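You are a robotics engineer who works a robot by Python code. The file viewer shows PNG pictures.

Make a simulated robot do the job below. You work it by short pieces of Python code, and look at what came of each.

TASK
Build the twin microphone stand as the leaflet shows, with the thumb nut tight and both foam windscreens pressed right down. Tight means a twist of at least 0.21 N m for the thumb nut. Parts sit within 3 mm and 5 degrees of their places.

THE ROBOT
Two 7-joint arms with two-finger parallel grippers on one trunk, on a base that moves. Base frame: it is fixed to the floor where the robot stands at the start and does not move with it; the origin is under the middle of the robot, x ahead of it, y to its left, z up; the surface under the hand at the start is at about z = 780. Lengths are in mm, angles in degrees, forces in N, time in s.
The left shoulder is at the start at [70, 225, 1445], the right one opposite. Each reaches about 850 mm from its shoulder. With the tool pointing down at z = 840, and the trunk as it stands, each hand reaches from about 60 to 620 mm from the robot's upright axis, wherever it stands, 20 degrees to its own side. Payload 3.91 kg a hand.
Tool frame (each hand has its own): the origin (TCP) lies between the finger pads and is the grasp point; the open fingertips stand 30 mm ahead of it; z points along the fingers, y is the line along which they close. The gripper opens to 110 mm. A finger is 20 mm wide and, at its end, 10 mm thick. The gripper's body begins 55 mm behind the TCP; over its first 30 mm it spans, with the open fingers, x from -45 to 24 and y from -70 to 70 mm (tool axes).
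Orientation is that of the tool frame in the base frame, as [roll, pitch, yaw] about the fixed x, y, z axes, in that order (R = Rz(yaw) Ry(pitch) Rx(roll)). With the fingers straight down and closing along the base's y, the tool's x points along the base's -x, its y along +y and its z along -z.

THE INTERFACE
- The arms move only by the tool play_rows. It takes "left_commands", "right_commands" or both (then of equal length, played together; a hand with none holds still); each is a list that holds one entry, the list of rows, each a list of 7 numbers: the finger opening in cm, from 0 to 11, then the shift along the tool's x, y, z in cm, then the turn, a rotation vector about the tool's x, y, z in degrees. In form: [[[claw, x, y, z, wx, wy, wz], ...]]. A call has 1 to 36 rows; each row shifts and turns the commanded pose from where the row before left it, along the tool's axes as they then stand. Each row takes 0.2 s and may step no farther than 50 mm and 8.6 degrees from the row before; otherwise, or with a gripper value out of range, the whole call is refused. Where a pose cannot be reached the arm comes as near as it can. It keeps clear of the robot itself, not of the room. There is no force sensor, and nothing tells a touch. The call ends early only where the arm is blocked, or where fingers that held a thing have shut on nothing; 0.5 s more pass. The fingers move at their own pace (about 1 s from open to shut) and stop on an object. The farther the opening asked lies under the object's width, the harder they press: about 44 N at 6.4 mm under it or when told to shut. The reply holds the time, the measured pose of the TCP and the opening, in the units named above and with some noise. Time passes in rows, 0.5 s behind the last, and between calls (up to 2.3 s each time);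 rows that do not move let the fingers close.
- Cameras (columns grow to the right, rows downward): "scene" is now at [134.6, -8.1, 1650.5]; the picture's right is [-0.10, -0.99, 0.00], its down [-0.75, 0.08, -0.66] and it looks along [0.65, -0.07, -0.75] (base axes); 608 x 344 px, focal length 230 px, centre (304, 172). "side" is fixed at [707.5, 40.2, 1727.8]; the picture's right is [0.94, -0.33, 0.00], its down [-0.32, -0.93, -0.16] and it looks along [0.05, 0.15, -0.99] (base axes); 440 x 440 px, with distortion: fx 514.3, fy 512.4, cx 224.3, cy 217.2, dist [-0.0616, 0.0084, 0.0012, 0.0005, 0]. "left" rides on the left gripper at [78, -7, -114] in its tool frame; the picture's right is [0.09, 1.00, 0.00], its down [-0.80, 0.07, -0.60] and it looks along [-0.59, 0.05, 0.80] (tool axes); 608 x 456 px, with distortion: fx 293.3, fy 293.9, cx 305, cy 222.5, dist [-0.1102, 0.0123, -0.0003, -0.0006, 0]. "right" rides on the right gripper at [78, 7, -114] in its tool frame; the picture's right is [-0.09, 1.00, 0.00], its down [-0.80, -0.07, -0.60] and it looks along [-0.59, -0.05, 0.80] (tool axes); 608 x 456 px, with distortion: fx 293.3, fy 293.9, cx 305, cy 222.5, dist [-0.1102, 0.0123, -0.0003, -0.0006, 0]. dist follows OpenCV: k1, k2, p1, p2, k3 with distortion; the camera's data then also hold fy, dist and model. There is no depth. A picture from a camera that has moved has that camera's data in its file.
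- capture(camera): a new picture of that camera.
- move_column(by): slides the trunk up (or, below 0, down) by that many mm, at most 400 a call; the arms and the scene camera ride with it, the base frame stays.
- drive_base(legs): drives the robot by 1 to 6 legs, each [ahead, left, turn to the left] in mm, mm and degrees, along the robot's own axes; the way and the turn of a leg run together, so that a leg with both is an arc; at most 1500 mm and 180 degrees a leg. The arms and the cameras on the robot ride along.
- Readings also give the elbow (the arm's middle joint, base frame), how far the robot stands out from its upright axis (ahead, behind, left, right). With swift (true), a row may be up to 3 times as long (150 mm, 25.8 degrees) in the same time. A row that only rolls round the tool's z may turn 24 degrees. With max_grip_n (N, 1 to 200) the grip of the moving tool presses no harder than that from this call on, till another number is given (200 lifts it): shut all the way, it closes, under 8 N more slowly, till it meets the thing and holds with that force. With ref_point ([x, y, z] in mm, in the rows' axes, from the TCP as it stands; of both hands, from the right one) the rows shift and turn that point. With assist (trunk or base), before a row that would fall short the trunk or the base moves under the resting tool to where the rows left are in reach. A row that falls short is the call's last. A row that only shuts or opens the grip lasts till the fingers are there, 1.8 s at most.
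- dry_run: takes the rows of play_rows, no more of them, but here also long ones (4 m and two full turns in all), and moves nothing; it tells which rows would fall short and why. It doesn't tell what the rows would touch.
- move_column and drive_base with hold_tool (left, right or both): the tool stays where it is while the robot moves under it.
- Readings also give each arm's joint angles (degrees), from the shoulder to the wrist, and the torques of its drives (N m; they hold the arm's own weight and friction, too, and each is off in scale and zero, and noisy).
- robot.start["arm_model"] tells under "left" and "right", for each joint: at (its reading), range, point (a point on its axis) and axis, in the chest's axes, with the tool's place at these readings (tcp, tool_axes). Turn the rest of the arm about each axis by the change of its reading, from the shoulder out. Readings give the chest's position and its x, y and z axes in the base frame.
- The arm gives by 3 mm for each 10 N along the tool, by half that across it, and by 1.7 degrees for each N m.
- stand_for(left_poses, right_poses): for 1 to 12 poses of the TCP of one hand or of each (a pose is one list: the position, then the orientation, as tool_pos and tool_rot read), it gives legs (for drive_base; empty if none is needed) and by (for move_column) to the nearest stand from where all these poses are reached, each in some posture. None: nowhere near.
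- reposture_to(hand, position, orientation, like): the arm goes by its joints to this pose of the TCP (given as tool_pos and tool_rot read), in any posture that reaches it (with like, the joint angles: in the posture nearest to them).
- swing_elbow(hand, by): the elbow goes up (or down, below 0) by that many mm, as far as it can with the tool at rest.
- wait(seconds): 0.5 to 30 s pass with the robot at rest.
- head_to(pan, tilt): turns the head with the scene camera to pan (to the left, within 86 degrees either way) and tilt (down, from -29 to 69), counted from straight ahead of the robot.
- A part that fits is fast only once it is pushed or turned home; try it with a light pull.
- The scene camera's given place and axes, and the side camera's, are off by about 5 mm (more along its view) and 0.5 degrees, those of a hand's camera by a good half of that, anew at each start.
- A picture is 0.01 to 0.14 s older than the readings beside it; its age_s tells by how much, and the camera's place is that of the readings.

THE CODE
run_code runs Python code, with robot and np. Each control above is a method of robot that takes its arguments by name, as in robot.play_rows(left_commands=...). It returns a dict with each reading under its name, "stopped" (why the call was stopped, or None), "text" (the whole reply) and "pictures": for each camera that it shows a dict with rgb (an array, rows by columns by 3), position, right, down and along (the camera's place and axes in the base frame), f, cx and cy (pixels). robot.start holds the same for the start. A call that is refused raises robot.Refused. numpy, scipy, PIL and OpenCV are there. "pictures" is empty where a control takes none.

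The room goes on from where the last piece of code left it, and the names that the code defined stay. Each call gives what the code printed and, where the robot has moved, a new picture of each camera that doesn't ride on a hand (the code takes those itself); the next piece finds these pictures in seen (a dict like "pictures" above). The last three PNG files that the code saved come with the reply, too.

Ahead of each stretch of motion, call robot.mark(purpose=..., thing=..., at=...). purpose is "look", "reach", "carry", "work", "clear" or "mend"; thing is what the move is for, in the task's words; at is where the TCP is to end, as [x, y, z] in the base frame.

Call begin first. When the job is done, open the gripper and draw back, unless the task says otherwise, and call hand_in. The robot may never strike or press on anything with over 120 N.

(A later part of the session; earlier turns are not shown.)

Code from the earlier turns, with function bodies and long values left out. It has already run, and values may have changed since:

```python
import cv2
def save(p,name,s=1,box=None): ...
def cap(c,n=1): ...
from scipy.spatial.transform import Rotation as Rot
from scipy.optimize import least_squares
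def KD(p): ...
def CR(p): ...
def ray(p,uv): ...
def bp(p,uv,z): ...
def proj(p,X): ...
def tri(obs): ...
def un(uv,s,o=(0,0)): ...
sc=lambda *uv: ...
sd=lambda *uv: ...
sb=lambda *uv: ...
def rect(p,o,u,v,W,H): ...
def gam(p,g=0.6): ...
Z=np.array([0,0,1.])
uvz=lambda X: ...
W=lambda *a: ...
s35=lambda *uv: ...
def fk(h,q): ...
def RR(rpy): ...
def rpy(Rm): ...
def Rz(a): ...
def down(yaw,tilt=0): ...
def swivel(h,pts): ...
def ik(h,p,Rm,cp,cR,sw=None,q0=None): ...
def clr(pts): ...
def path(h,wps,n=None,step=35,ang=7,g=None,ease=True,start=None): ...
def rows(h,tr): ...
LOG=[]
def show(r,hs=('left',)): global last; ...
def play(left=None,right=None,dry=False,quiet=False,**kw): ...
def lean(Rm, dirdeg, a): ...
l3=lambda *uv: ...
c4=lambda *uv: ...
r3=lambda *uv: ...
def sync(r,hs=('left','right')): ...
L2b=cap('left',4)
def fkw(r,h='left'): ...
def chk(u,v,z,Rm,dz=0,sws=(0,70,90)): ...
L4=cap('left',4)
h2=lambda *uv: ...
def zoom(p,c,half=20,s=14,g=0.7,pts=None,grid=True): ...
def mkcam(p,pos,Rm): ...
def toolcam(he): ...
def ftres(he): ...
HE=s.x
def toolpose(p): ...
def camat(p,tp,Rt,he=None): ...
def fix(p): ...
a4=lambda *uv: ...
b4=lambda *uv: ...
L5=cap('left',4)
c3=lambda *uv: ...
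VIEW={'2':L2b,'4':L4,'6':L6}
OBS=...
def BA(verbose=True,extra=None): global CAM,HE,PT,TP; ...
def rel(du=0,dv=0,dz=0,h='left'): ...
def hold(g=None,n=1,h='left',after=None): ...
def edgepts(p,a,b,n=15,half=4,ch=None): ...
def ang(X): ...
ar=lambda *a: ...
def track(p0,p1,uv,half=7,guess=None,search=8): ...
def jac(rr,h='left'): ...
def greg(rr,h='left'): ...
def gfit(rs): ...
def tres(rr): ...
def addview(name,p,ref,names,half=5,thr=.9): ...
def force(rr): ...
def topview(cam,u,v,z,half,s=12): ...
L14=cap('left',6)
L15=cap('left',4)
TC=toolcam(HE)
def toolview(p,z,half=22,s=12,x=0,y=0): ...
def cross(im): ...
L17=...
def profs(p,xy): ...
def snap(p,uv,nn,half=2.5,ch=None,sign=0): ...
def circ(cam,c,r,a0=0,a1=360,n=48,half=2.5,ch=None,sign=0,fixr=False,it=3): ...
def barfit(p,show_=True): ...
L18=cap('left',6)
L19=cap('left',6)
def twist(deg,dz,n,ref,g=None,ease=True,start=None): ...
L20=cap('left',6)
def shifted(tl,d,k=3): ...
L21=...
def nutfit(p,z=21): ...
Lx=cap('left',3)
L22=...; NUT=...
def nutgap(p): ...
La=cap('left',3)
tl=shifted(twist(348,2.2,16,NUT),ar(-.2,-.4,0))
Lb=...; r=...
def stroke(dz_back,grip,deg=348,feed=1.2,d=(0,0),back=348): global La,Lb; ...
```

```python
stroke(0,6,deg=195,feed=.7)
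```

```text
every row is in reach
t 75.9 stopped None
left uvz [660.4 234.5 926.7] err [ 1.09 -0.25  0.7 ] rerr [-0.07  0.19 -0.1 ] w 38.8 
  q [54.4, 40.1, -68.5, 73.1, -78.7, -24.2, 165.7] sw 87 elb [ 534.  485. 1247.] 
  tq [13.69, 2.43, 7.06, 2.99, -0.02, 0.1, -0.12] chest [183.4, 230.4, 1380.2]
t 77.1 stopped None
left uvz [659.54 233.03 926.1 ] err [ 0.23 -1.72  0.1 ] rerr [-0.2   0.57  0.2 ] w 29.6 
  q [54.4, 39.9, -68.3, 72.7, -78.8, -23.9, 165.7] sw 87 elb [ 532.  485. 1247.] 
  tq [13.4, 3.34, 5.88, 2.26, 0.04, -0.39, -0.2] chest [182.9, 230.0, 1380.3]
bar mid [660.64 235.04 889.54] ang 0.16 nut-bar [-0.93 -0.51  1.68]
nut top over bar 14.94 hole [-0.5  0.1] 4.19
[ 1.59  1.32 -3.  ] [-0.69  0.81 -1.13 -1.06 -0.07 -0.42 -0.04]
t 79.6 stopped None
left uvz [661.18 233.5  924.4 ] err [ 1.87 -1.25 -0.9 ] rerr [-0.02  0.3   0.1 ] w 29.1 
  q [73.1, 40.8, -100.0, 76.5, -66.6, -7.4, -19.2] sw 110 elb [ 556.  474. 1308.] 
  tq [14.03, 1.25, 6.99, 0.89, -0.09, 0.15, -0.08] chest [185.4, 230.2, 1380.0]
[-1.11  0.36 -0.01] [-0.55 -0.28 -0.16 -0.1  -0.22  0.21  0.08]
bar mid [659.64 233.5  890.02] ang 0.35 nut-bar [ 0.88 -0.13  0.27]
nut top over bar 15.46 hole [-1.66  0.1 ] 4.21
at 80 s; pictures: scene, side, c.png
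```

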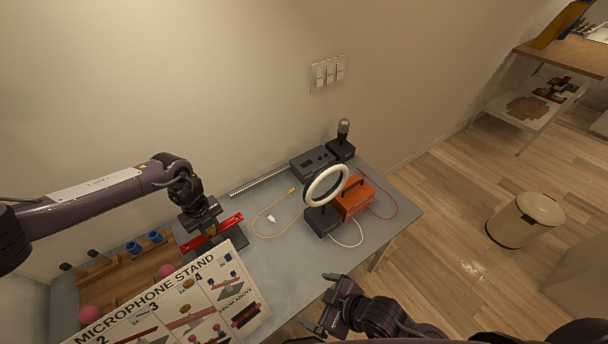

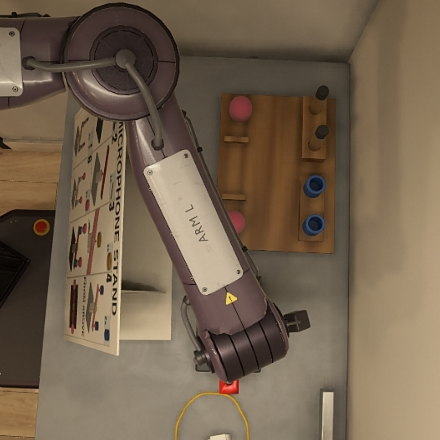

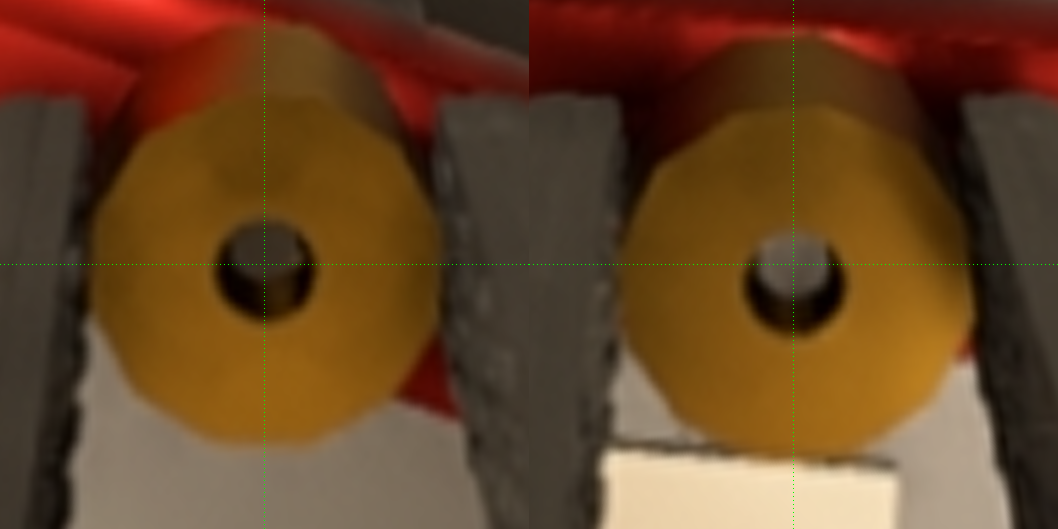

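```python
def studdepth(p):
    tc=mkcam(p,TC['position'],CR(TC));c,r_,e=circ(tc,[0,0,21],4.15,a0=70,a1=290,half=4,ch=[1,1,0],sign=1)
    c,r_,e=circ(tc,c,r_,half=2,ch=[1,0,-1.3],sign=1)
    s,r2,e2=circ(tc,c+[1.6,0,0],2.8,a0=80,a1=280,half=2,ch=[0,0,1],sign=-1,fixr=True)
    print('stud below nut top',round((s[0]-c[0])/(78-s[0])*134,2),round(e,2),round(e2,2))
studdepth(La);studdepth(Lb)
for p in(L17,L18,La,Lb):
    tc=mkcam(p,TC['position'],CR(TC));xs=np.arange(24,8,-.25)
    pr=profs(p,proj(tc,np.array([[[x,y,21] for y in np.arange(-3,3.1,.5)] for x in xs]))).mean(2)
    g=np.linalg.norm(np.gradient(pr,axis=1),axis=0);print([(x,round(a,1)) for i,(x,a) in enumerate(zip(xs.tolist(),g.tolist())) if 0<i<len(g)-1 and a>g[i-1] and a>g[i+1] and a>2])
```

```text
stud below nut top 3.09 0.15 0.15
stud below nut top 2.51 0.15 0.08
[(23.5, 10.6), (20.5, 13.7), (18.25, 23.3), (12.0, 3.1)]
[(22.75, 11.7), (19.75, 13.0), (18.25, 19.1), (12.0, 3.0)]
[(23.25, 4.3), (20.5, 7.4), (14.0, 3.9)]
[(23.75, 3.9), (20.0, 18.2), (18.75, 14.8), (13.0, 6.1)]
at 80 s; pictures: none, as the robot has not moved
```

```python
def turn(deg,feed,n=None,**kw):
    global La,Lb
    La=Lb
    r=play(twist(deg,feed,n or max(2,int(np.ceil(deg/23.5+1.1))),NUT),**kw);Lb=cap('left',3);print(force(r),tres(r))
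    try: barfit(Lb);studdepth(Lb)
    except Exception as e: print(e)
    save(np.hstack([cross(toolview(La,21)),cross(toolview(Lb,21))]),'c.png')
turn(153,.4)
```

```text
t 81.6 stopped None
left uvz [661.8  234.14 923.9 ] err [ 2.49 -0.6  -1.  ] rerr [-0.02  0.22 -0.  ] w 28.5 
  q [91.9, 33.6, -133.2, 80.9, -48.3, 7.7, -158.0] sw 134 elb [ 571.  437. 1375.] 
  tq [14.74, 0.33, 5.54, -1.58, 0.0, -0.09, -0.08] chest [184.6, 230.1, 1380.6]
[ 0.43  0.5  -0.58] [-0.21 -0.14 -0.37 -0.25 -0.14 -0.11  0.08]
bar mid [660.52 235.56 889.78] ang 0.42 nut-bar [ 0.3   0.01 -0.26]
stud below nut top 2.19 0.13 0.19
at 82 s; pictures: scene, side, c.png
```

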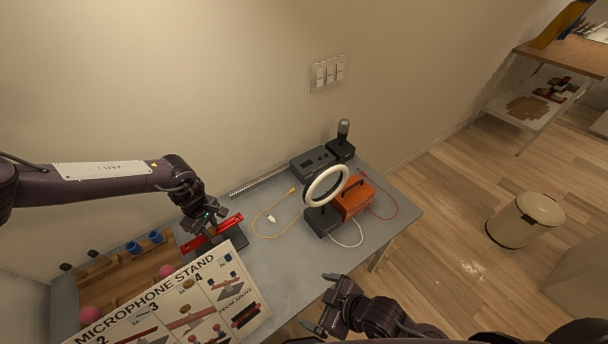

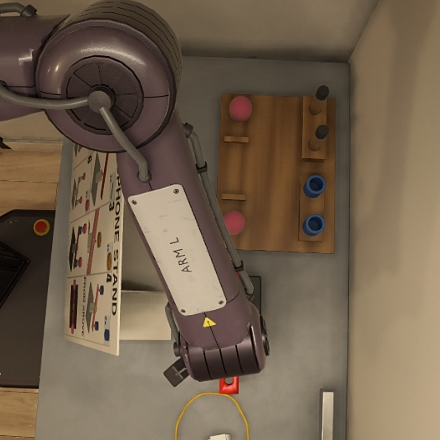

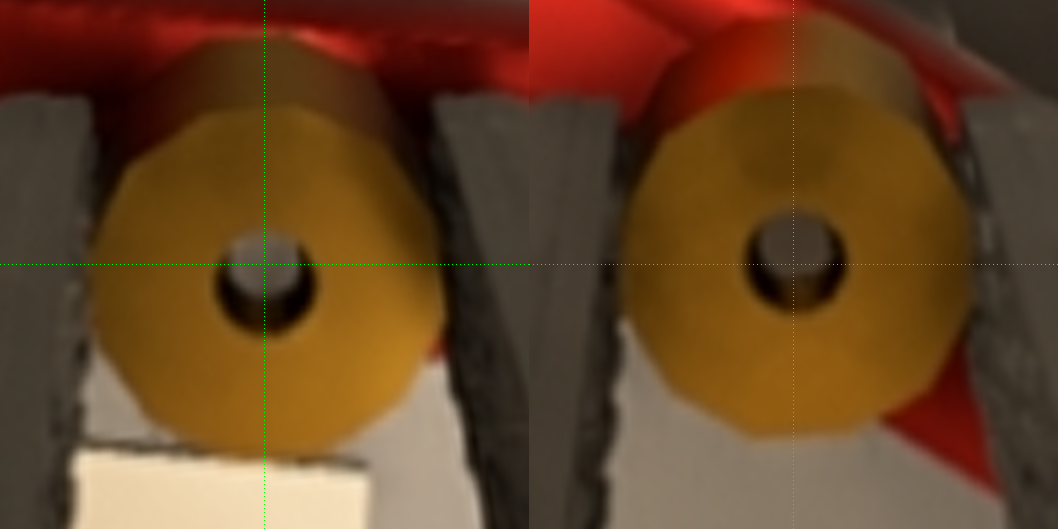

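```python
Lb=cap('left',8);nutgap(Lb);studdepth(Lb)
print([round(x['left_joint torques'][6],2) for x in LOG])
R6=cap('right',6);save(np.hstack([zoom(R6,(314,235),20,14,g=1),zoom(Lb,(302,185),40,7,g=.6,grid=False)]),'c.png')
```

```text
nut top over bar 13.82 hole [0.22 0.2 ] 4.24
stud below nut top 2.24 0.12 0.19
[-0.18, -0.21, -0.14, -0.21, -0.22, -0.18, -0.13, -0.15, -0.18, -0.12, -0.21, -0.19, -0.23, -0.18, -0.12, -0.13, -0.14, -0.19, -0.16, -0.12, -0.13, -0.21, -0.13, -0.12, -0.21, -0.21, -0.18, -0.17, -0.2, -0.19, -0.17, -0.2, -0.12, -0.2, -0.08, -0.08]
at 82 s; pictures: c.png
```

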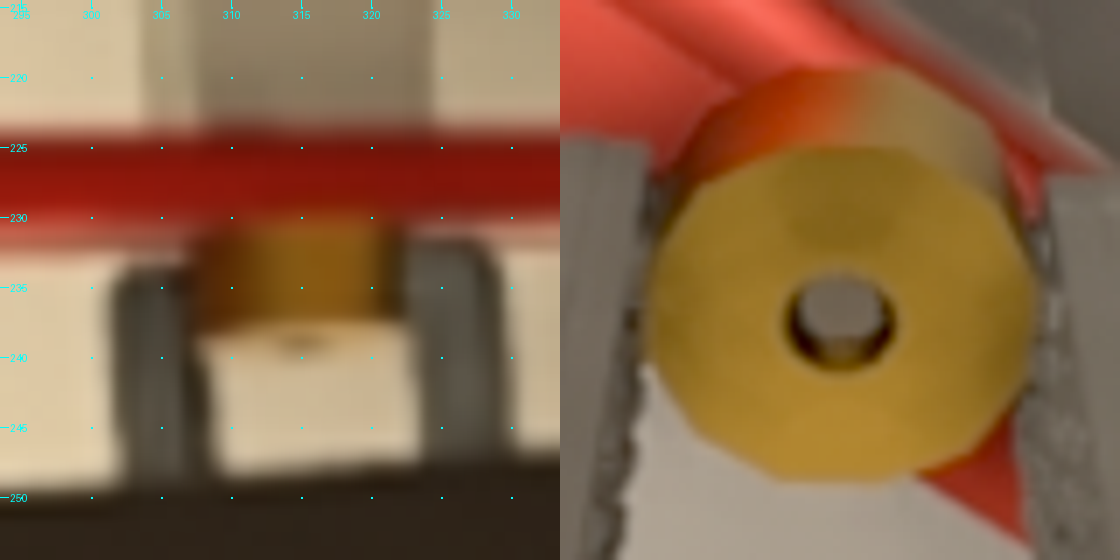

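```python
stroke(0.2,7.5,deg=120,feed=.3)
save(Lb,'a.png',2);studdepth(La);studdepth(Lb)
```

```text
every row is in reach
t 85.9 stopped None
left uvz [660.37 234.59 926.4 ] err [ 1.06 -0.16  1.3 ] rerr [-0.07  0.19  0.6 ] w 39.4 
  q [53.2, 39.7, -66.3, 72.8, -79.4, -25.5, 165.7] sw 86 elb [ 529.  489. 1243.] 
  tq [13.52, 2.62, 6.83, 3.22, 0.05, -0.07, -0.17] chest [184.1, 231.0, 1378.2]
t 87.3 stopped None
left uvz [660.73 233.87 925.5 ] err [ 1.42 -0.88  0.4 ] rerr [-0.17  0.47  0.3 ] w 28.5 
  q [53.3, 39.6, -66.4, 72.5, -79.5, -25.1, 165.1] sw 86 elb [ 531.  490. 1238.] 
  tq [14.01, 3.16, 6.77, 2.51, -0.14, -0.3, -0.24] chest [183.9, 229.9, 1378.8]
bar mid [660.66 235.66 889.32] ang 0.29 nut-bar [-0.64 -0.5   0.95]
nut top over bar 13.8 hole [-0.03  0.09] 4.18
[ 0.85  1.62 -0.32] [-0.04  0.58 -0.19 -0.95 -0.25 -0.33 -0.08]
t 89.7 stopped None
left uvz [660.57 235.51 924.5 ] err [ 1.26  0.77 -0.3 ] rerr [0.02 0.1  0.2 ] w 29.4 
  q [64.8, 41.5, -86.7, 75.3, -71.8, -14.5, 51.4] sw 100 elb [ 548.  486. 1278.] 
  tq [14.85, 1.96, 7.73, 2.36, 0.07, -0.12, -0.07] chest [184.7, 229.5, 1379.7]
[0.07 0.04 1.63] [ 0.57 -0.07  0.54  0.38 -0.01 -0.07  0.09]
poor hole 7.254779744096933 0.687507182329709
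bar mid [660.83 234.04 888.97] ang 0.59 nut-bar [0.34 1.44 0.79]
poor hole 7.254779744096933 0.687507182329709
nut top over bar 17.2 hole [-2.94  0.15] 4.24
stud below nut top 2.14 0.12 0.05
stud below nut top 1.92 0.15 0.12
at 90 s; pictures: scene, side, c.png, a.png
```

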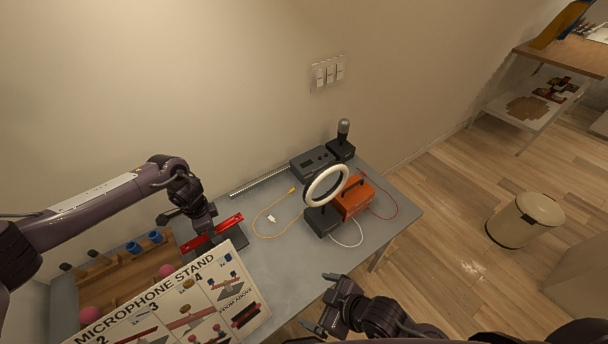

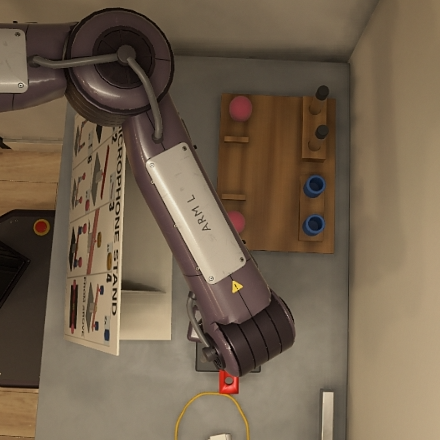

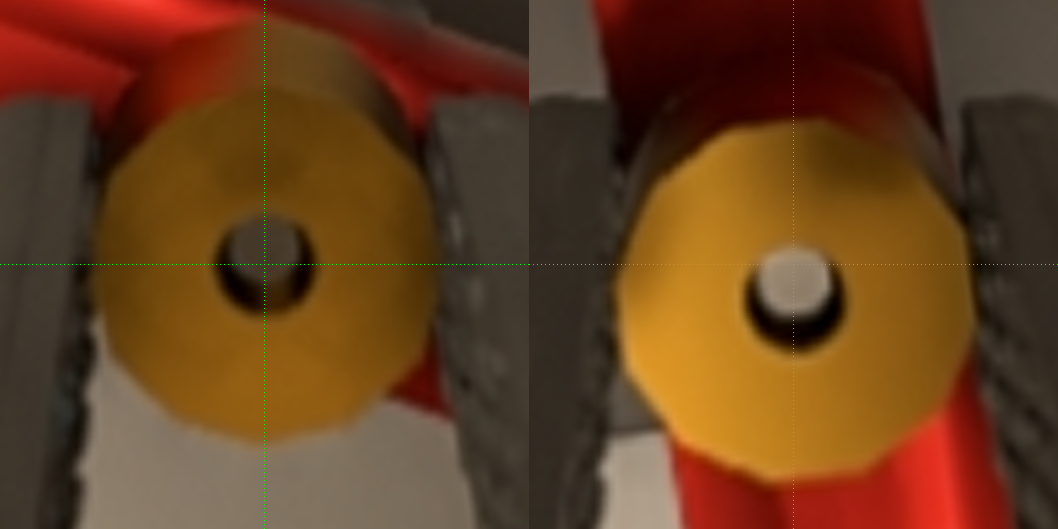

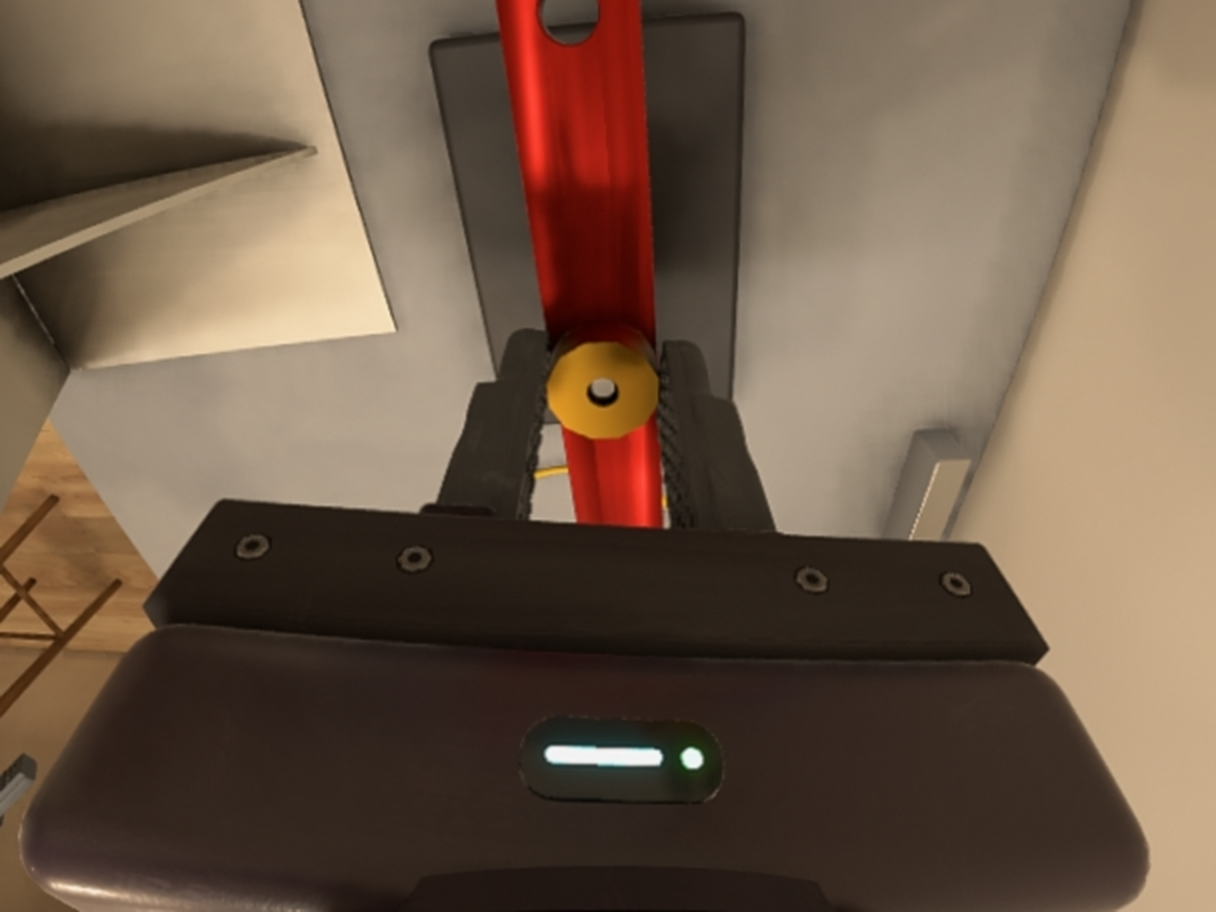

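```python
def phase(p):
    tc=mkcam(p,TC['position'],CR(TC));c,r_,e=circ(tc,[NUT[0],0,21],4.15,a0=70,a1=290,half=4,ch=[1,1,0],sign=1)
    t=np.radians(np.arange(115,245,1.5));d=np.c_[np.cos(t),np.sin(t),0*t];uv=proj(tc,c+15*d);nn=uv-proj(tc,c);nn/=np.linalg.norm(nn,axis=1)[:,None]
    e,g=snap(tc,uv,nn,3,ch=[0,1,-1.1],sign=-1);rr=np.linalg.norm(bp(tc,e,21)-c,axis=1)
    k=np.linalg.lstsq(np.c_[np.cos(12*t),np.sin(12*t),np.cos(t),np.sin(t),1+0*t],rr,rcond=None)[0]
    return round(np.degrees(np.arctan2(k[1],k[0]))/12,1),round(np.hypot(k[0],k[1]),2)
def baseang(p):
    A=fix(p);o=[]
    for u in(603.5,716.5):
        a,b=proj(A,W(u+.9,300,794)),proj(A,W(u,215,794));o.append(ang(uvz(bp(A,edgepts(p,a,b,half=6),794))))
    return np.array(o)
NUT=ar(-2.3,0,35);print(phase(La),phase(Lb),baseang(Lb))
r=play(hold(0),max_grip_n=25);Lb=cap('left',3);print(phase(Lb))
turn(12,0,n=3);print(phase(Lb),baseang(Lb))
```

```text
(np.float64(3.0), np.float64(0.18)) (np.float64(7.5), np.float64(0.2)) [[  0.53 604.1    0.07]
 [  0.56 717.66   0.08]]
t 90.3 stopped None
left uvz [660.57 235.51 924.5 ] err [ 1.26  0.77 -0.3 ] rerr [-0.08  0.12  0.2 ] w 29.3 
  q [64.8, 41.5, -86.7, 75.2, -71.9, -14.5, 51.4] sw 100 elb [ 548.  483. 1280.] 
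  tq [15.04, 1.79, 7.71, 1.95, 0.0, -0.04, -0.13] chest [184.6, 229.6, 1379.7]
(np.float64(7.9), np.float64(0.21))
t 91.6 stopped None
left uvz [660.37 234.59 923.  ] err [ 0.6  -0.02 -1.8 ] rerr [-0.28  0.11  0.2 ] w 27.9 
  q [65.8, 41.7, -88.3, 75.6, -70.9, -13.5, 39.8] sw 101 elb [ 549.  483. 1281.] 
  tq [15.2, 3.36, 7.88, 1.02, 0.06, -0.52, -0.08] chest [183.6, 230.8, 1379.5]
[2.12 1.29 1.42] [ 0.89  1.37  0.67 -0.84 -0.04 -0.47  0.08]
poor hole 6.011821423258591 0.7572258696851853
bar mid [660.04 234.79 891.54] ang 0.78 nut-bar [-0.26 -1.36 -1.81]
stud below nut top 1.89 0.16 0.12
(np.float64(-5.5), np.float64(0.19)) [[  0.49 603.69   0.04]
 [  0.53 717.14   0.07]]
at 92 s; pictures: scene, side, c.png
```

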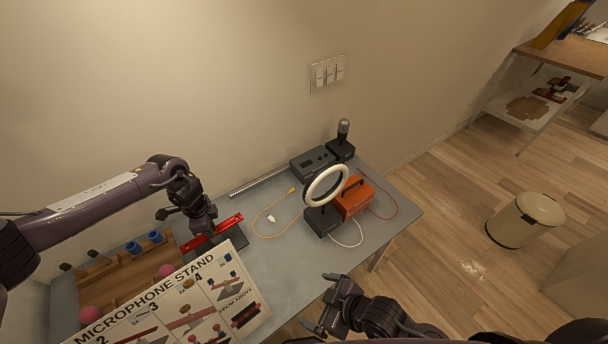

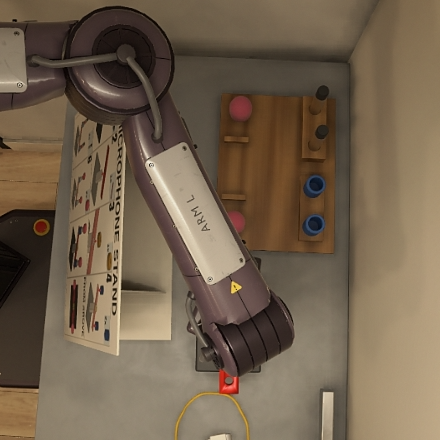

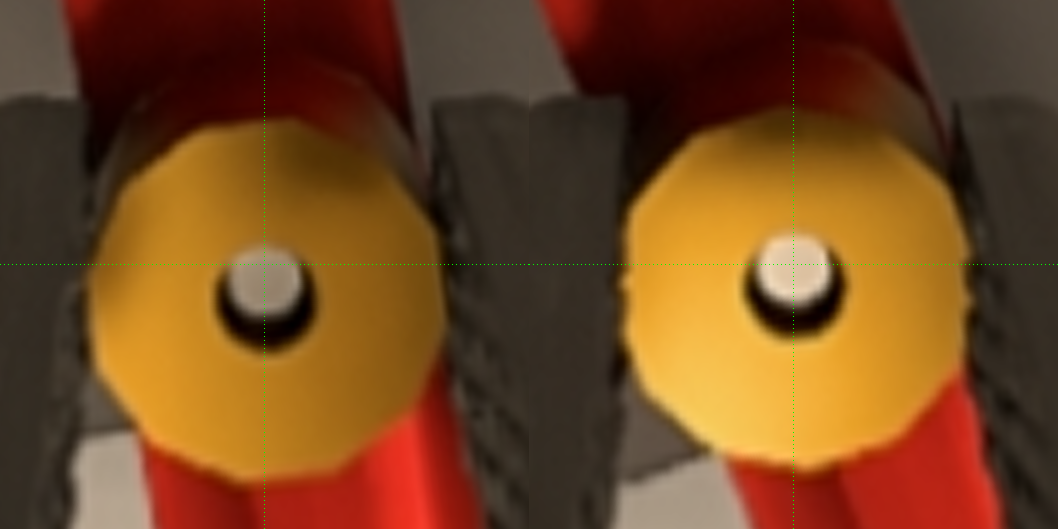

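```python
NUT=ar(-1.3,0,35)
turn(20,0,n=3);print(phase(Lb),baseang(Lb))
```

```text
t 92.6 stopped None
left uvz [661.63 234.93 924.2 ] err [ 1.48  0.56 -0.6 ] rerr [0.2  0.22 1.2 ] w 28.0 
  q [68.8, 41.2, -93.1, 75.6, -69.5, -11.2, 22.3] sw 105 elb [ 556.  481. 1293.] 
  tq [15.79, 2.01, 8.33, 1.16, 0.62, -0.39, -0.56] chest [183.6, 231.2, 1379.4]
[ 2.36 -1.08  0.87] [ 1.34  0.21  1.15 -0.33  0.53 -0.33 -0.4 ]
poor hole 8.53320002954696 0.7470411828016738
bar mid [662.29 233.48 891.3 ] ang 0.06 nut-bar [-1.19  0.94 -1.54]
stud below nut top 1.92 0.17 0.12
(np.float64(-13.9), np.float64(0.17)) [[  0.9  604.98   1.39]
 [  1.07 717.98   0.05]]
at 93 s; pictures: scene, side, c.png
```

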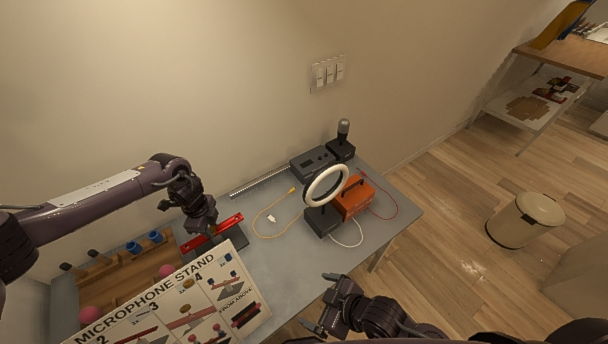

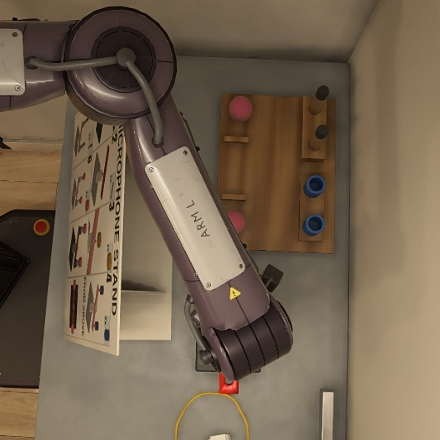

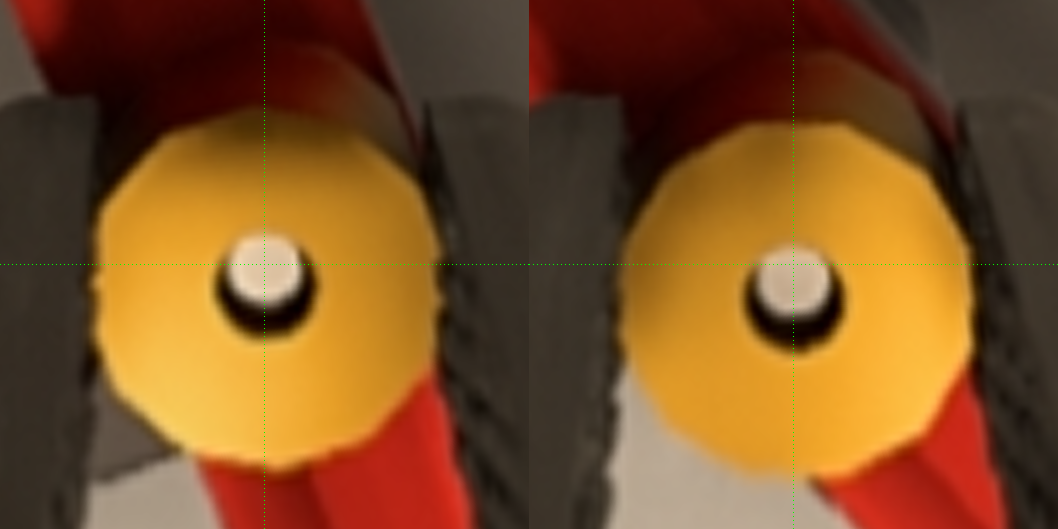

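```python
VIEW['14']=L14;VIEW['5']=L5;VIEW['17']=L17
def addcirc(n,v,c,r,**k):
    cam=CAM.get(v) or fix(VIEW[v]);cc,rr,e=circ(cam,c,r,**k);OBS.setdefault(n,{})[v]=proj(cam,cc);print(n,v,uvz(cc),round(rr,2),round(e,2))
for v in('2','4','5','6','14'): addcirc('nut',v,PT['nut'],4.15,half=3)
OBS['block2']['14']=h2(1045,381);OBS['mblock']['14']=h2(1016,286);OBS['mblockfoot']['14']=h2(971,254);OBS['rib1c']['14']=h2(720,66);OBS['rib1b']['14']=h2(521,23);OBS['rib2b']['14']=h2(620,416)
save(np.hstack([topview(fix(p),812,475,840,25,10) for p in(L4,L5,L14)]),'a.png')
save(np.hstack([topview(fix(p),809,405,840,25,10) for p in(L4,L5,L2b)]),'b.png');save(L5,'c.png',2)
```

```text
nut 2 [678.34 490.58 800.9 ] 4.07 0.08
nut 4 [678.24 490.83 800.9 ] 3.9 0.11
nut 5 [677.65 491.07 800.9 ] 4.02 0.09
nut 6 [678.09 490.64 800.9 ] 4.04 0.05
nut 14 [678.23 490.19 800.9 ] 4.11 0.06
at 93 s; pictures: a.png, b.png, c.png
```

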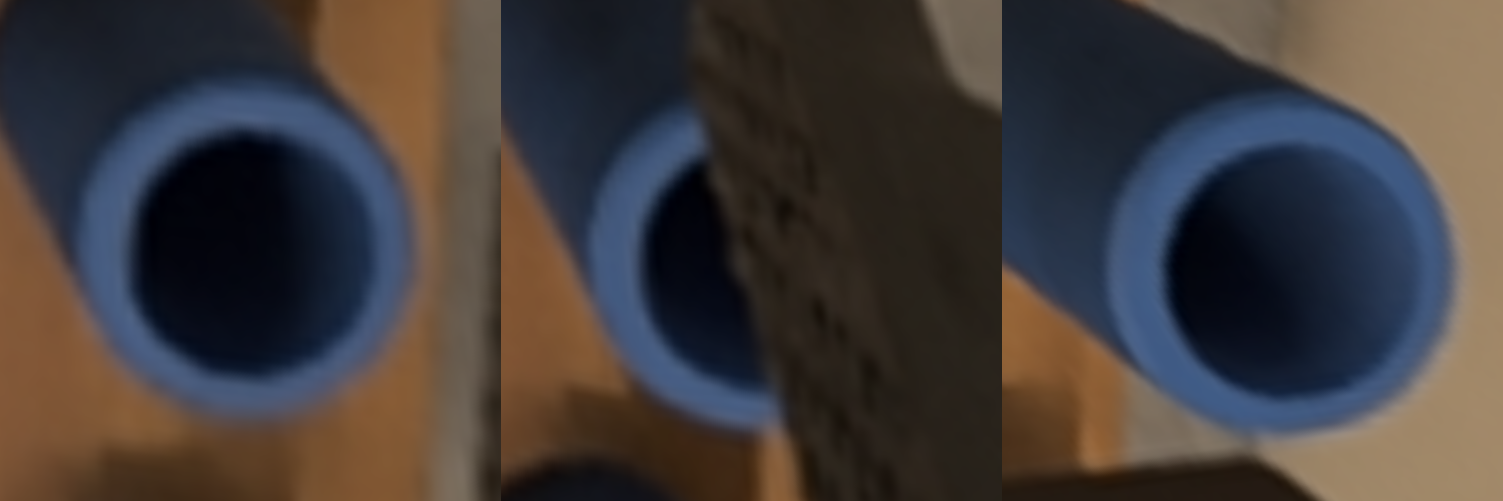

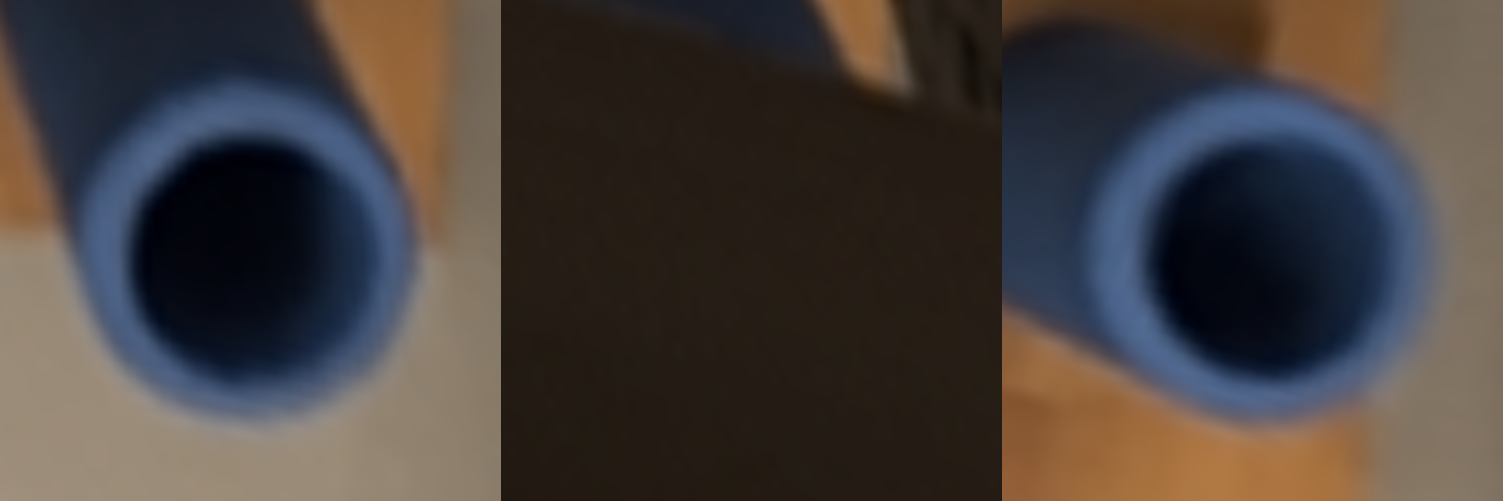

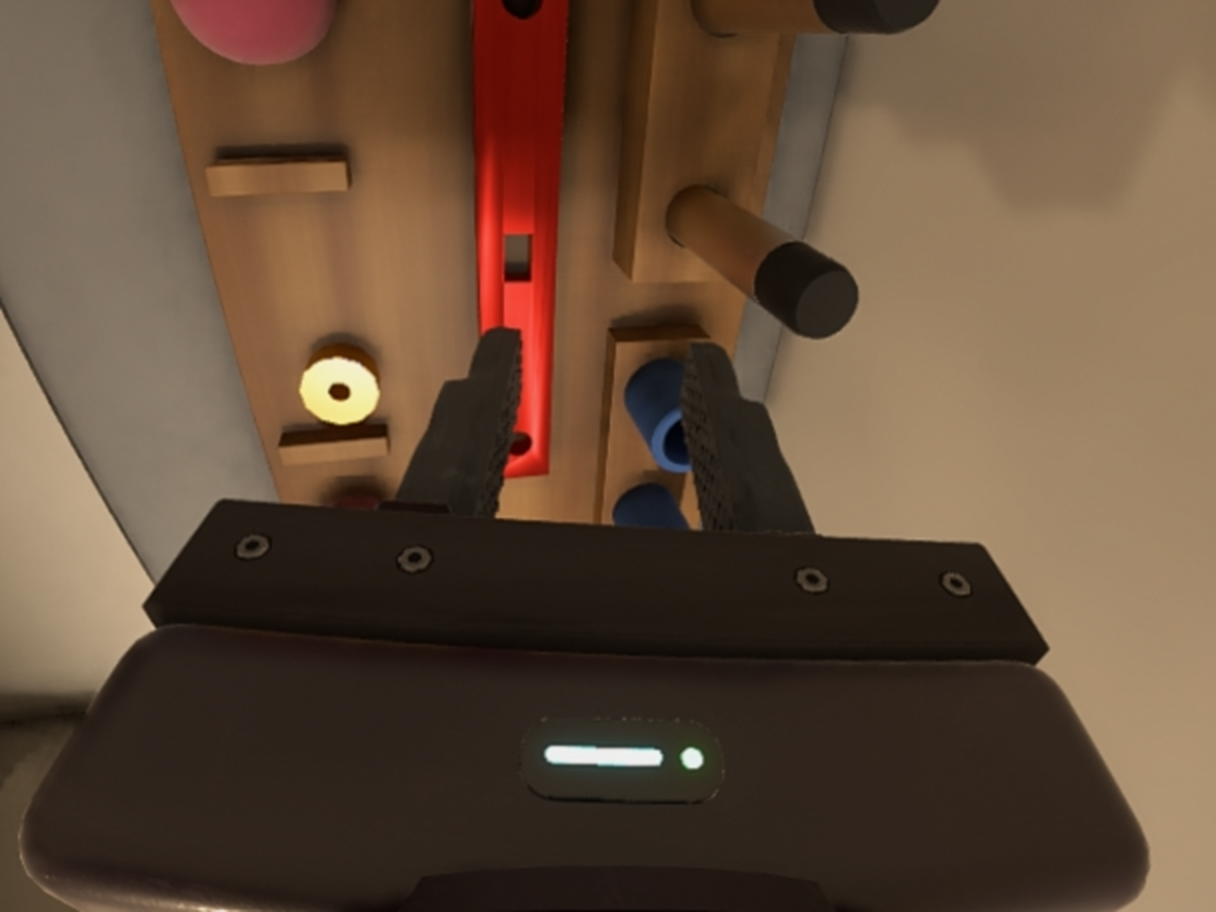

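```python
Rc=down(165,20);GP=ar(0,0,12)
def tcp_for(pt,Rm,ref): return np.array(pt)-Rm@ref
g=tcp_for(W(808,406,830.5),Rc,GP)
tl0=hold(4.6)
tl=path('left',[(rel(0,0,24),),(W(715,290,950),down(95,12)),(W(790,392,912),down(155,20)),(g+62*Z,Rc),(g+42*Z,)],start=tl0[-1],ang=7.5)
print(len(tl))
if 'every' in play(tl0+tl,dry=True):
    robot.mark(purpose='clear',thing='thumb nut',at=rel(0,0,24).tolist())
    r=play(tl0,max_grip_n=200)
    robot.mark(purpose='reach',thing='first microphone clip',at=g.tolist())
    r=play(tl);L23=cap('left',6);print(uvz(toolpose(L23)[0]));save(L23,'a.png',2)
    save(np.hstack([topview(fix(L23),809,406,842,25,10),topview(fix(L23),812,476,842,25,10)]),'b.png')
```

```text
22
every row is in reach
t 93.9 stopped None
left uvz [660.89 235.52 925.1 ] err [0.74 1.15 0.3 ] rerr [0.14 0.15 0.  ] w 46.3 
  q [68.9, 41.1, -93.2, 75.5, -69.4, -11.1, 21.2] sw 105 elb [ 552.  480. 1290.] 
  tq [13.96, 1.54, 6.94, 1.15, 0.17, -0.07, -0.17] chest [183.7, 231.1, 1379.5]
t 99.5 stopped None
left uvz [804.84 406.9  882.2 ] err [ 0.93  1.22 -1.58] rerr [0.18 0.11 0.17] w 46.3 
  q [48.4, 55.3, -72.1, 62.9, -46.7, -23.3, 121.4] sw 102 elb [ 513.  567. 1259.] 
  tq [12.52, 5.69, 6.62, 0.99, 0.64, -0.19, -0.19] chest [184.8, 231.7, 1379.6]
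[803.74 407.79 880.88]
at 100 s; pictures: scene, side, a.png, b.png
```

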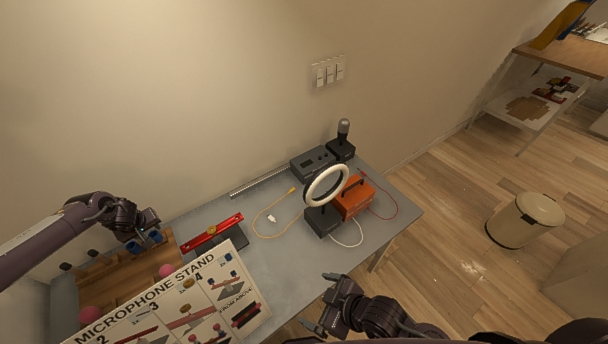

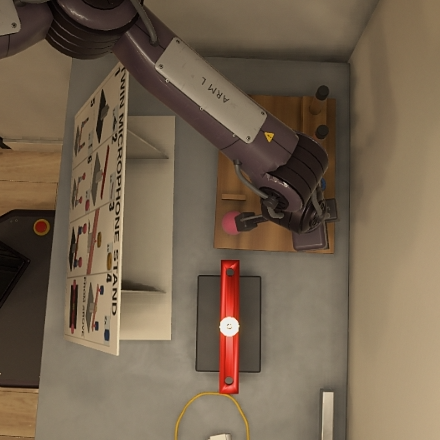

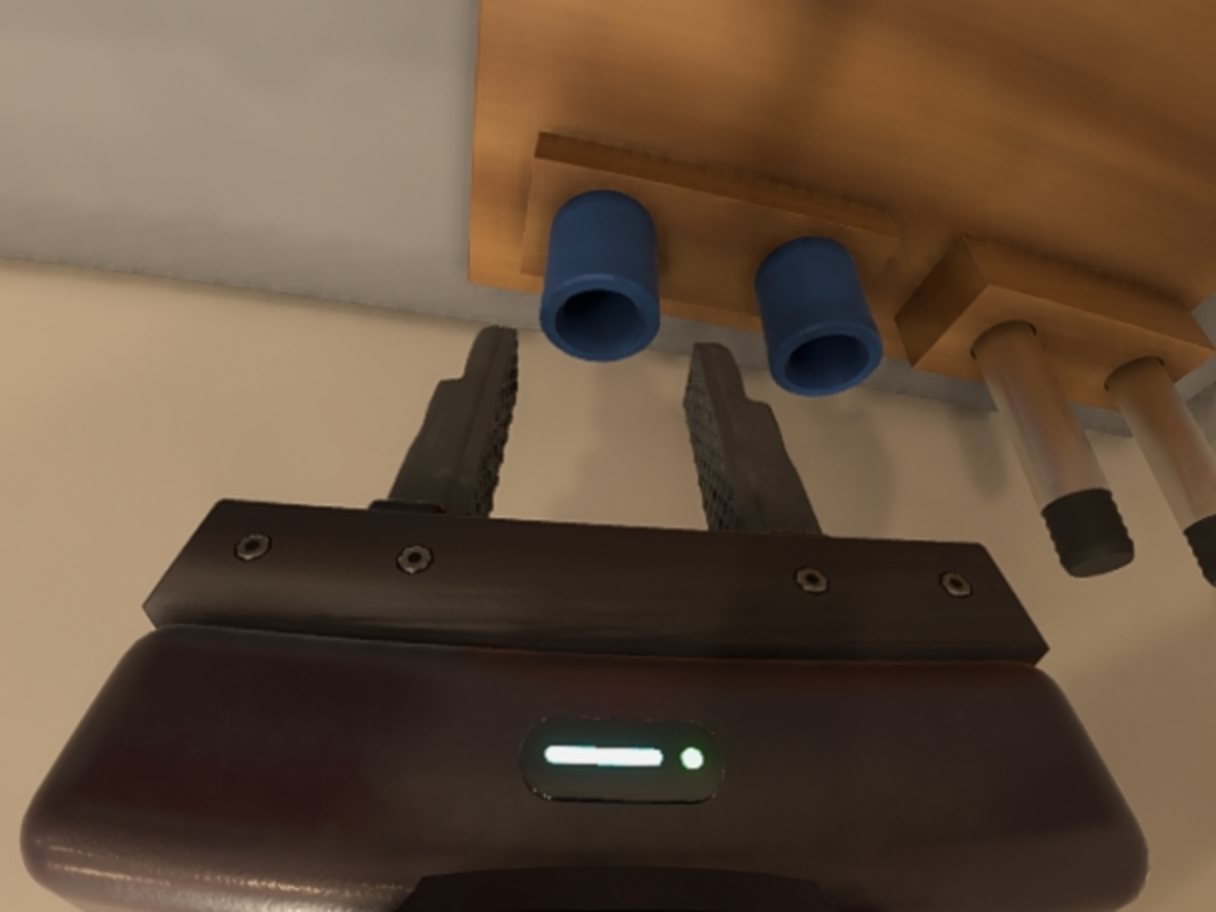

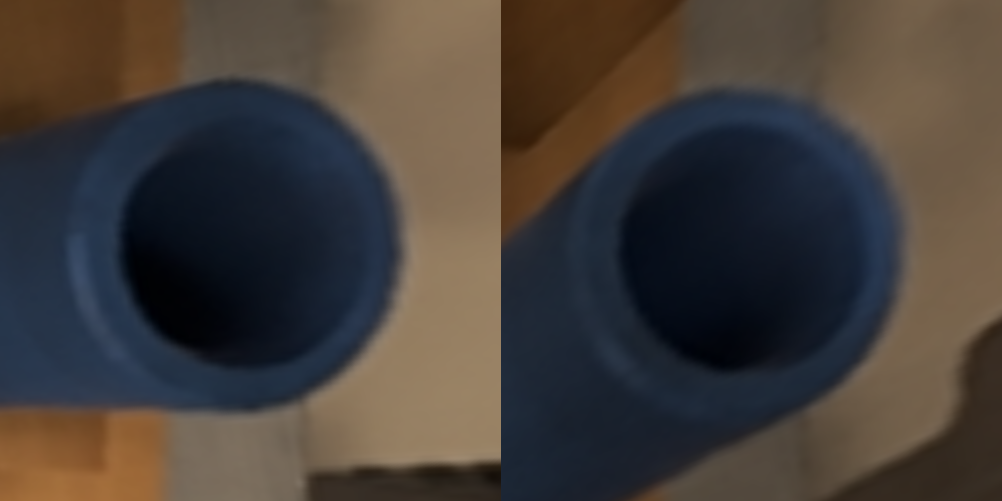

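```python
def hull(cam,c,prof,ax=Z):
    ax=ax/np.linalg.norm(ax);e1=np.cross(ax,[0.3,1,0.1]);e1/=np.linalg.norm(e1);e2=np.cross(ax,e1)
    t=np.linspace(0,2*np.pi,72,endpoint=False);d=np.outer(np.cos(t),e1)+np.outer(np.sin(t),e2)
    uv=proj(cam,np.vstack([c+h*ax+r*d for r,h in prof]))
    from scipy.spatial import ConvexHull
    return uv[ConvexHull(uv).vertices]
def hdist(H,pts):
    e=np.roll(H,-1,0)-H;n=np.c_[e[:,1],-e[:,0]];n/=np.linalg.norm(n,axis=1)[:,None]
    return ((pts[:,None]-H[None])*n[None]).sum(2).max(1)
def hsample(H,ds=2):
    e=np.roll(H,-1,0)-H;l=np.linalg.norm(e,axis=1);s=np.r_[0,np.cumsum(l)];t=np.arange(0,s[-1],ds);i=np.searchsorted(s,t,'right')-1
    return H[i]+e[i]*((t-s[i])/l[i])[:,None],np.c_[e[i,1],-e[i,0]]/l[i][:,None]
def handmask(w):
    m=np.zeros((456,608),np.uint8)
    cv2.fillPoly(m,[np.array([(0,456),(5,390),(68,305),(107,245),(494,268),(530,325),(590,440),(590,456)])],1)
    for s in(-1,1):
        X=[[x,s*(w/2+y),z] for x,y,z in[(9.8,.3,30.3),(-9.8,.3,30.3),(10.5,11,30),(-10,11,30),(13,0.3,-50),(-13,.3,-50),(13,22,-50),(12,18,5)]]
        cv2.fillConvexPoly(m,cv2.convexHull(proj(TC,X).round().astype(np.int32)),1)
    return cv2.dilate(m,np.ones((3,3),np.uint8))>0
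def vis(uv,m):
    i=uv.round().astype(int);ok=(i[:,0]>3)&(i[:,0]<604)&(i[:,1]>3)&(i[:,1]<452)
    ok[ok]&=~m[i[ok,1],i[ok,0]];return ok
def siledges(cam,c,prof,w,ch,half=4,ax=Z,sign=-1):
    uv,nn=hsample(hull(cam,c,prof,ax));ok=vis(uv,handmask(w));e,g=snap(cam,uv[ok],nn[ok],half,ch,sign);k=g>.3*np.median(g);return e[k]
BLUE=[-1,0,1]
cprof=lambda R,H,c=1.0:[(R-c,0),(R,-c),(R,-H+.5),(R-.5,-H)]
VIEW['23']=L23;VIEW['15']=L15
OBS['block']['23']=h2(535,157);OBS['mblock']['23']=h2(987,284);OBS['mblockfoot']['23']=h2(962,236)
addcirc('nut','15',PT['nut'],4.15,half=5);OBS['block2']['15']=h2(1102,452)
OBS['mblock']['17']=h2(1030,551);OBS['alu']['17']=h2(362,506) if False else None;del OBS['alu']['17'];del OBS['mblock']['17'];del VIEW['17'];del OBS['block2']['15']
BA(['block','mblock','mblockfoot','block2','nut','stud'])
TC=toolcam(HE)
SV=[('23',0,46.3),('23',1,46.3),('4',0,43.8),('4',1,43.8),('2',0,43.8),('14',1,44.3),('15',1,44.3),('6',1,43.8)]
x=np.r_[W(808.5,406,842),W(811.5,476,842),16.8,40];vs=sorted({s[0] for s in SV});x=np.r_[x,np.zeros(3*len(vs))]
def cm(v,x): return mkcam(CAM[v],CAM[v]['position']+x[8+3*vs.index(v):][:3],CR(CAM[v]))
for it in range(3):
    E=[siledges(cm(v,x),x[3*k:3*k+3],cprof(x[6],x[7]),w,BLUE,5 if it==0 else 2) for v,k,w in SV]
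    s=least_squares(lambda x:np.concatenate([hdist(hull(cm(v,x),x[3*k:3*k+3],cprof(x[6],x[7])),e)/.6 for (v,k,w),e in zip(SV,E)]+[x[8:]/.5]),x,loss='soft_l1');x=s.x
    print(uvz(x[:3]),uvz(x[3:6]),x[6:8],np.std(s.fun)*.6)
print(dict(zip(vs,uvz(x[8:].reshape(-1,3)).round(2).tolist())));print(uvz(TP['23'][0]+x[8+3*vs.index('23'):][:3]))
CX=x.copy()
```

```text
nut 15 [677.6  491.87 800.9 ] 4.15 0.04
HE [-0.18  1.27  0.87 -0.32  0.11 -0.14  9.4   0.61  0.14] cost 44.462259340957814
2 [0.02 0.47 0.07] [-0.   -0.04 -0.04]
4 [ 0.87 -0.36  0.4 ] [ 0.   -0.02 -0.04]
6 [-1.13 -0.06 -0.45] [ 0.01  0.01 -0.04]
9 [ 0.4  -0.19  0.73] [ 0.02 -0.06  0.01]
10 [ 0.53 -1.08  0.05] [-0.03 -0.02 -0.03]
11 [-0.32  0.49 -1.17] [-0.01  0.07  0.06]
12 [-0.45  0.25 -0.18] [0.03 0.04 0.02]
13 [-0.59  0.44 -0.04] [ 0.03  0.03 -0.  ]
14 [-0.17  0.56 -0.63] [-0.01 -0.02  0.1 ]
5 [ 0.13 -0.08  0.01] [-0. -0.  0.]
23 [ 0.36 -0.38  0.48] [-0.02  0.01  0.04]
15 [ 0.2  -0.64  0.31] [-0.  0.  0.]
nut [677.83 491.15 801.13] [0.1, 0.2, 0.1, 0.0, 0.2, 0.1]
block [786.25 382.61 802.  ] [0.2, 0.2, 0.2]
block2 [834.27 499.81 801.19] [0.2, 0.5, 0.3]
mblock [793.12 531.59 813.2 ] [0.3, 0.1, 0.2, 0.2]
mblockfoot [793.24 532.53 786.33] [0.2, 1.0, 1.0, 0.7]
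stud [660.45 234.26 901.52] [0.1, 0.1, 0.2]
[809.05 406.06 842.65] [811.94 475.79 842.51] [16.73 39.86] 0.20613773064562094
[809.04 406.05 842.66] [811.94 475.79 842.5 ] [16.74 39.86] 0.2093648745102028
[809.05 406.05 842.66] [811.94 475.79 842.5 ] [16.74 39.86] 0.20830731868015068
{'14': [0.01, -0.17, 0.1], '15': [0.27, -0.19, -0.32], '2': [-0.2, 0.28, -0.08], '23': [0.03, -0.08, 0.45], '4': [-0.02, 0.13, 0.04], '6': [-0.08, 0.05, -0.12]}
[804.12 407.33 881.81]
at 100 s; pictures: none, as the robot has not moved
```

```python
CP=cprof(16.75,39.9)
def inhand(p,c0,prof,w,ch,ax0,free=True,half=6):
    tc=mkcam(p,TC['position'],CR(TC));x=np.r_[c0,0,0]
    AX=lambda x:Rot.from_rotvec(np.radians([x[3],x[4],0])).apply(ax0)
    for it in range(3):
        e=siledges(tc,x[:3],prof,w,ch,half if it==0 else 2,AX(x))
        s=least_squares(lambda x:np.r_[hdist(hull(tc,x[:3],prof,AX(x)),e)/.3,x[3:]/(2 if free else .01)],x,loss='cauchy');x=s.x
    print('in hand top',x[:3],'tilt',x[3:],'rms',round(np.median(np.abs(s.fun))*.45,2),len(e));return x[:3],AX(x),e
r=play(path('left',[(rel(0.85,-1.6,-39.9),)],n=5));L24=cap('left',4)
up=toolpose(L24)[1].T@Z
c,ax,e=inhand(L24,GP+12*up,CP,46.3,BLUE,up);print('wanted',GP+12*up)
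r=play(hold(0));L25=cap('left',6);w=r['left_gripper_width'];print(force(r))
c,ax,e=inhand(L25,c,CP,w,BLUE,up);inhand(L25,c,CP,w,BLUE,up,False)
save(zoom(L25,(302,190),70,7,pts=e),'a.png')
```

```text
t 100.9 stopped None
left uvz [805.22 406.72 843.3 ] err [ 0.46  2.64 -0.58] rerr [0.17 0.21 0.17] w 46.3 
  q [46.2, 50.1, -73.1, 54.8, -41.5, -21.4, 117.9] sw 103 elb [ 514.  546. 1238.] 
  tq [12.2, 5.63, 5.64, 1.09, 0.86, -0.08, -0.19] chest [184.8, 231.7, 1379.6]
in hand top [-4.71 -0.09  1.82] tilt [ 0.19 -0.02] rms 0.16 142
wanted [-4.06  0.04  0.71]
t 101.9 stopped None
left uvz [805.29 406.21 843.5 ] err [ 0.54  2.13 -0.38] rerr [-0.19 -0.02  0.13] w 32.6 
  q [46.0, 50.3, -73.0, 55.0, -41.2, -21.3, 117.9] sw 103 elb [ 512.  550. 1242.] 
  tq [12.51, 5.41, 5.69, 1.52, 0.66, -0.1, -0.15] chest [184.7, 231.7, 1379.7]
[-0.13 -0.17 -0.98]
in hand top [-3.98  0.14  1.29] tilt [-0.04 -0.72] rms 0.12 81
in hand top [-4.37  0.16  1.54] tilt [ 0. -0.] rms 0.14 81
at 102 s; pictures: scene, side, a.png
```

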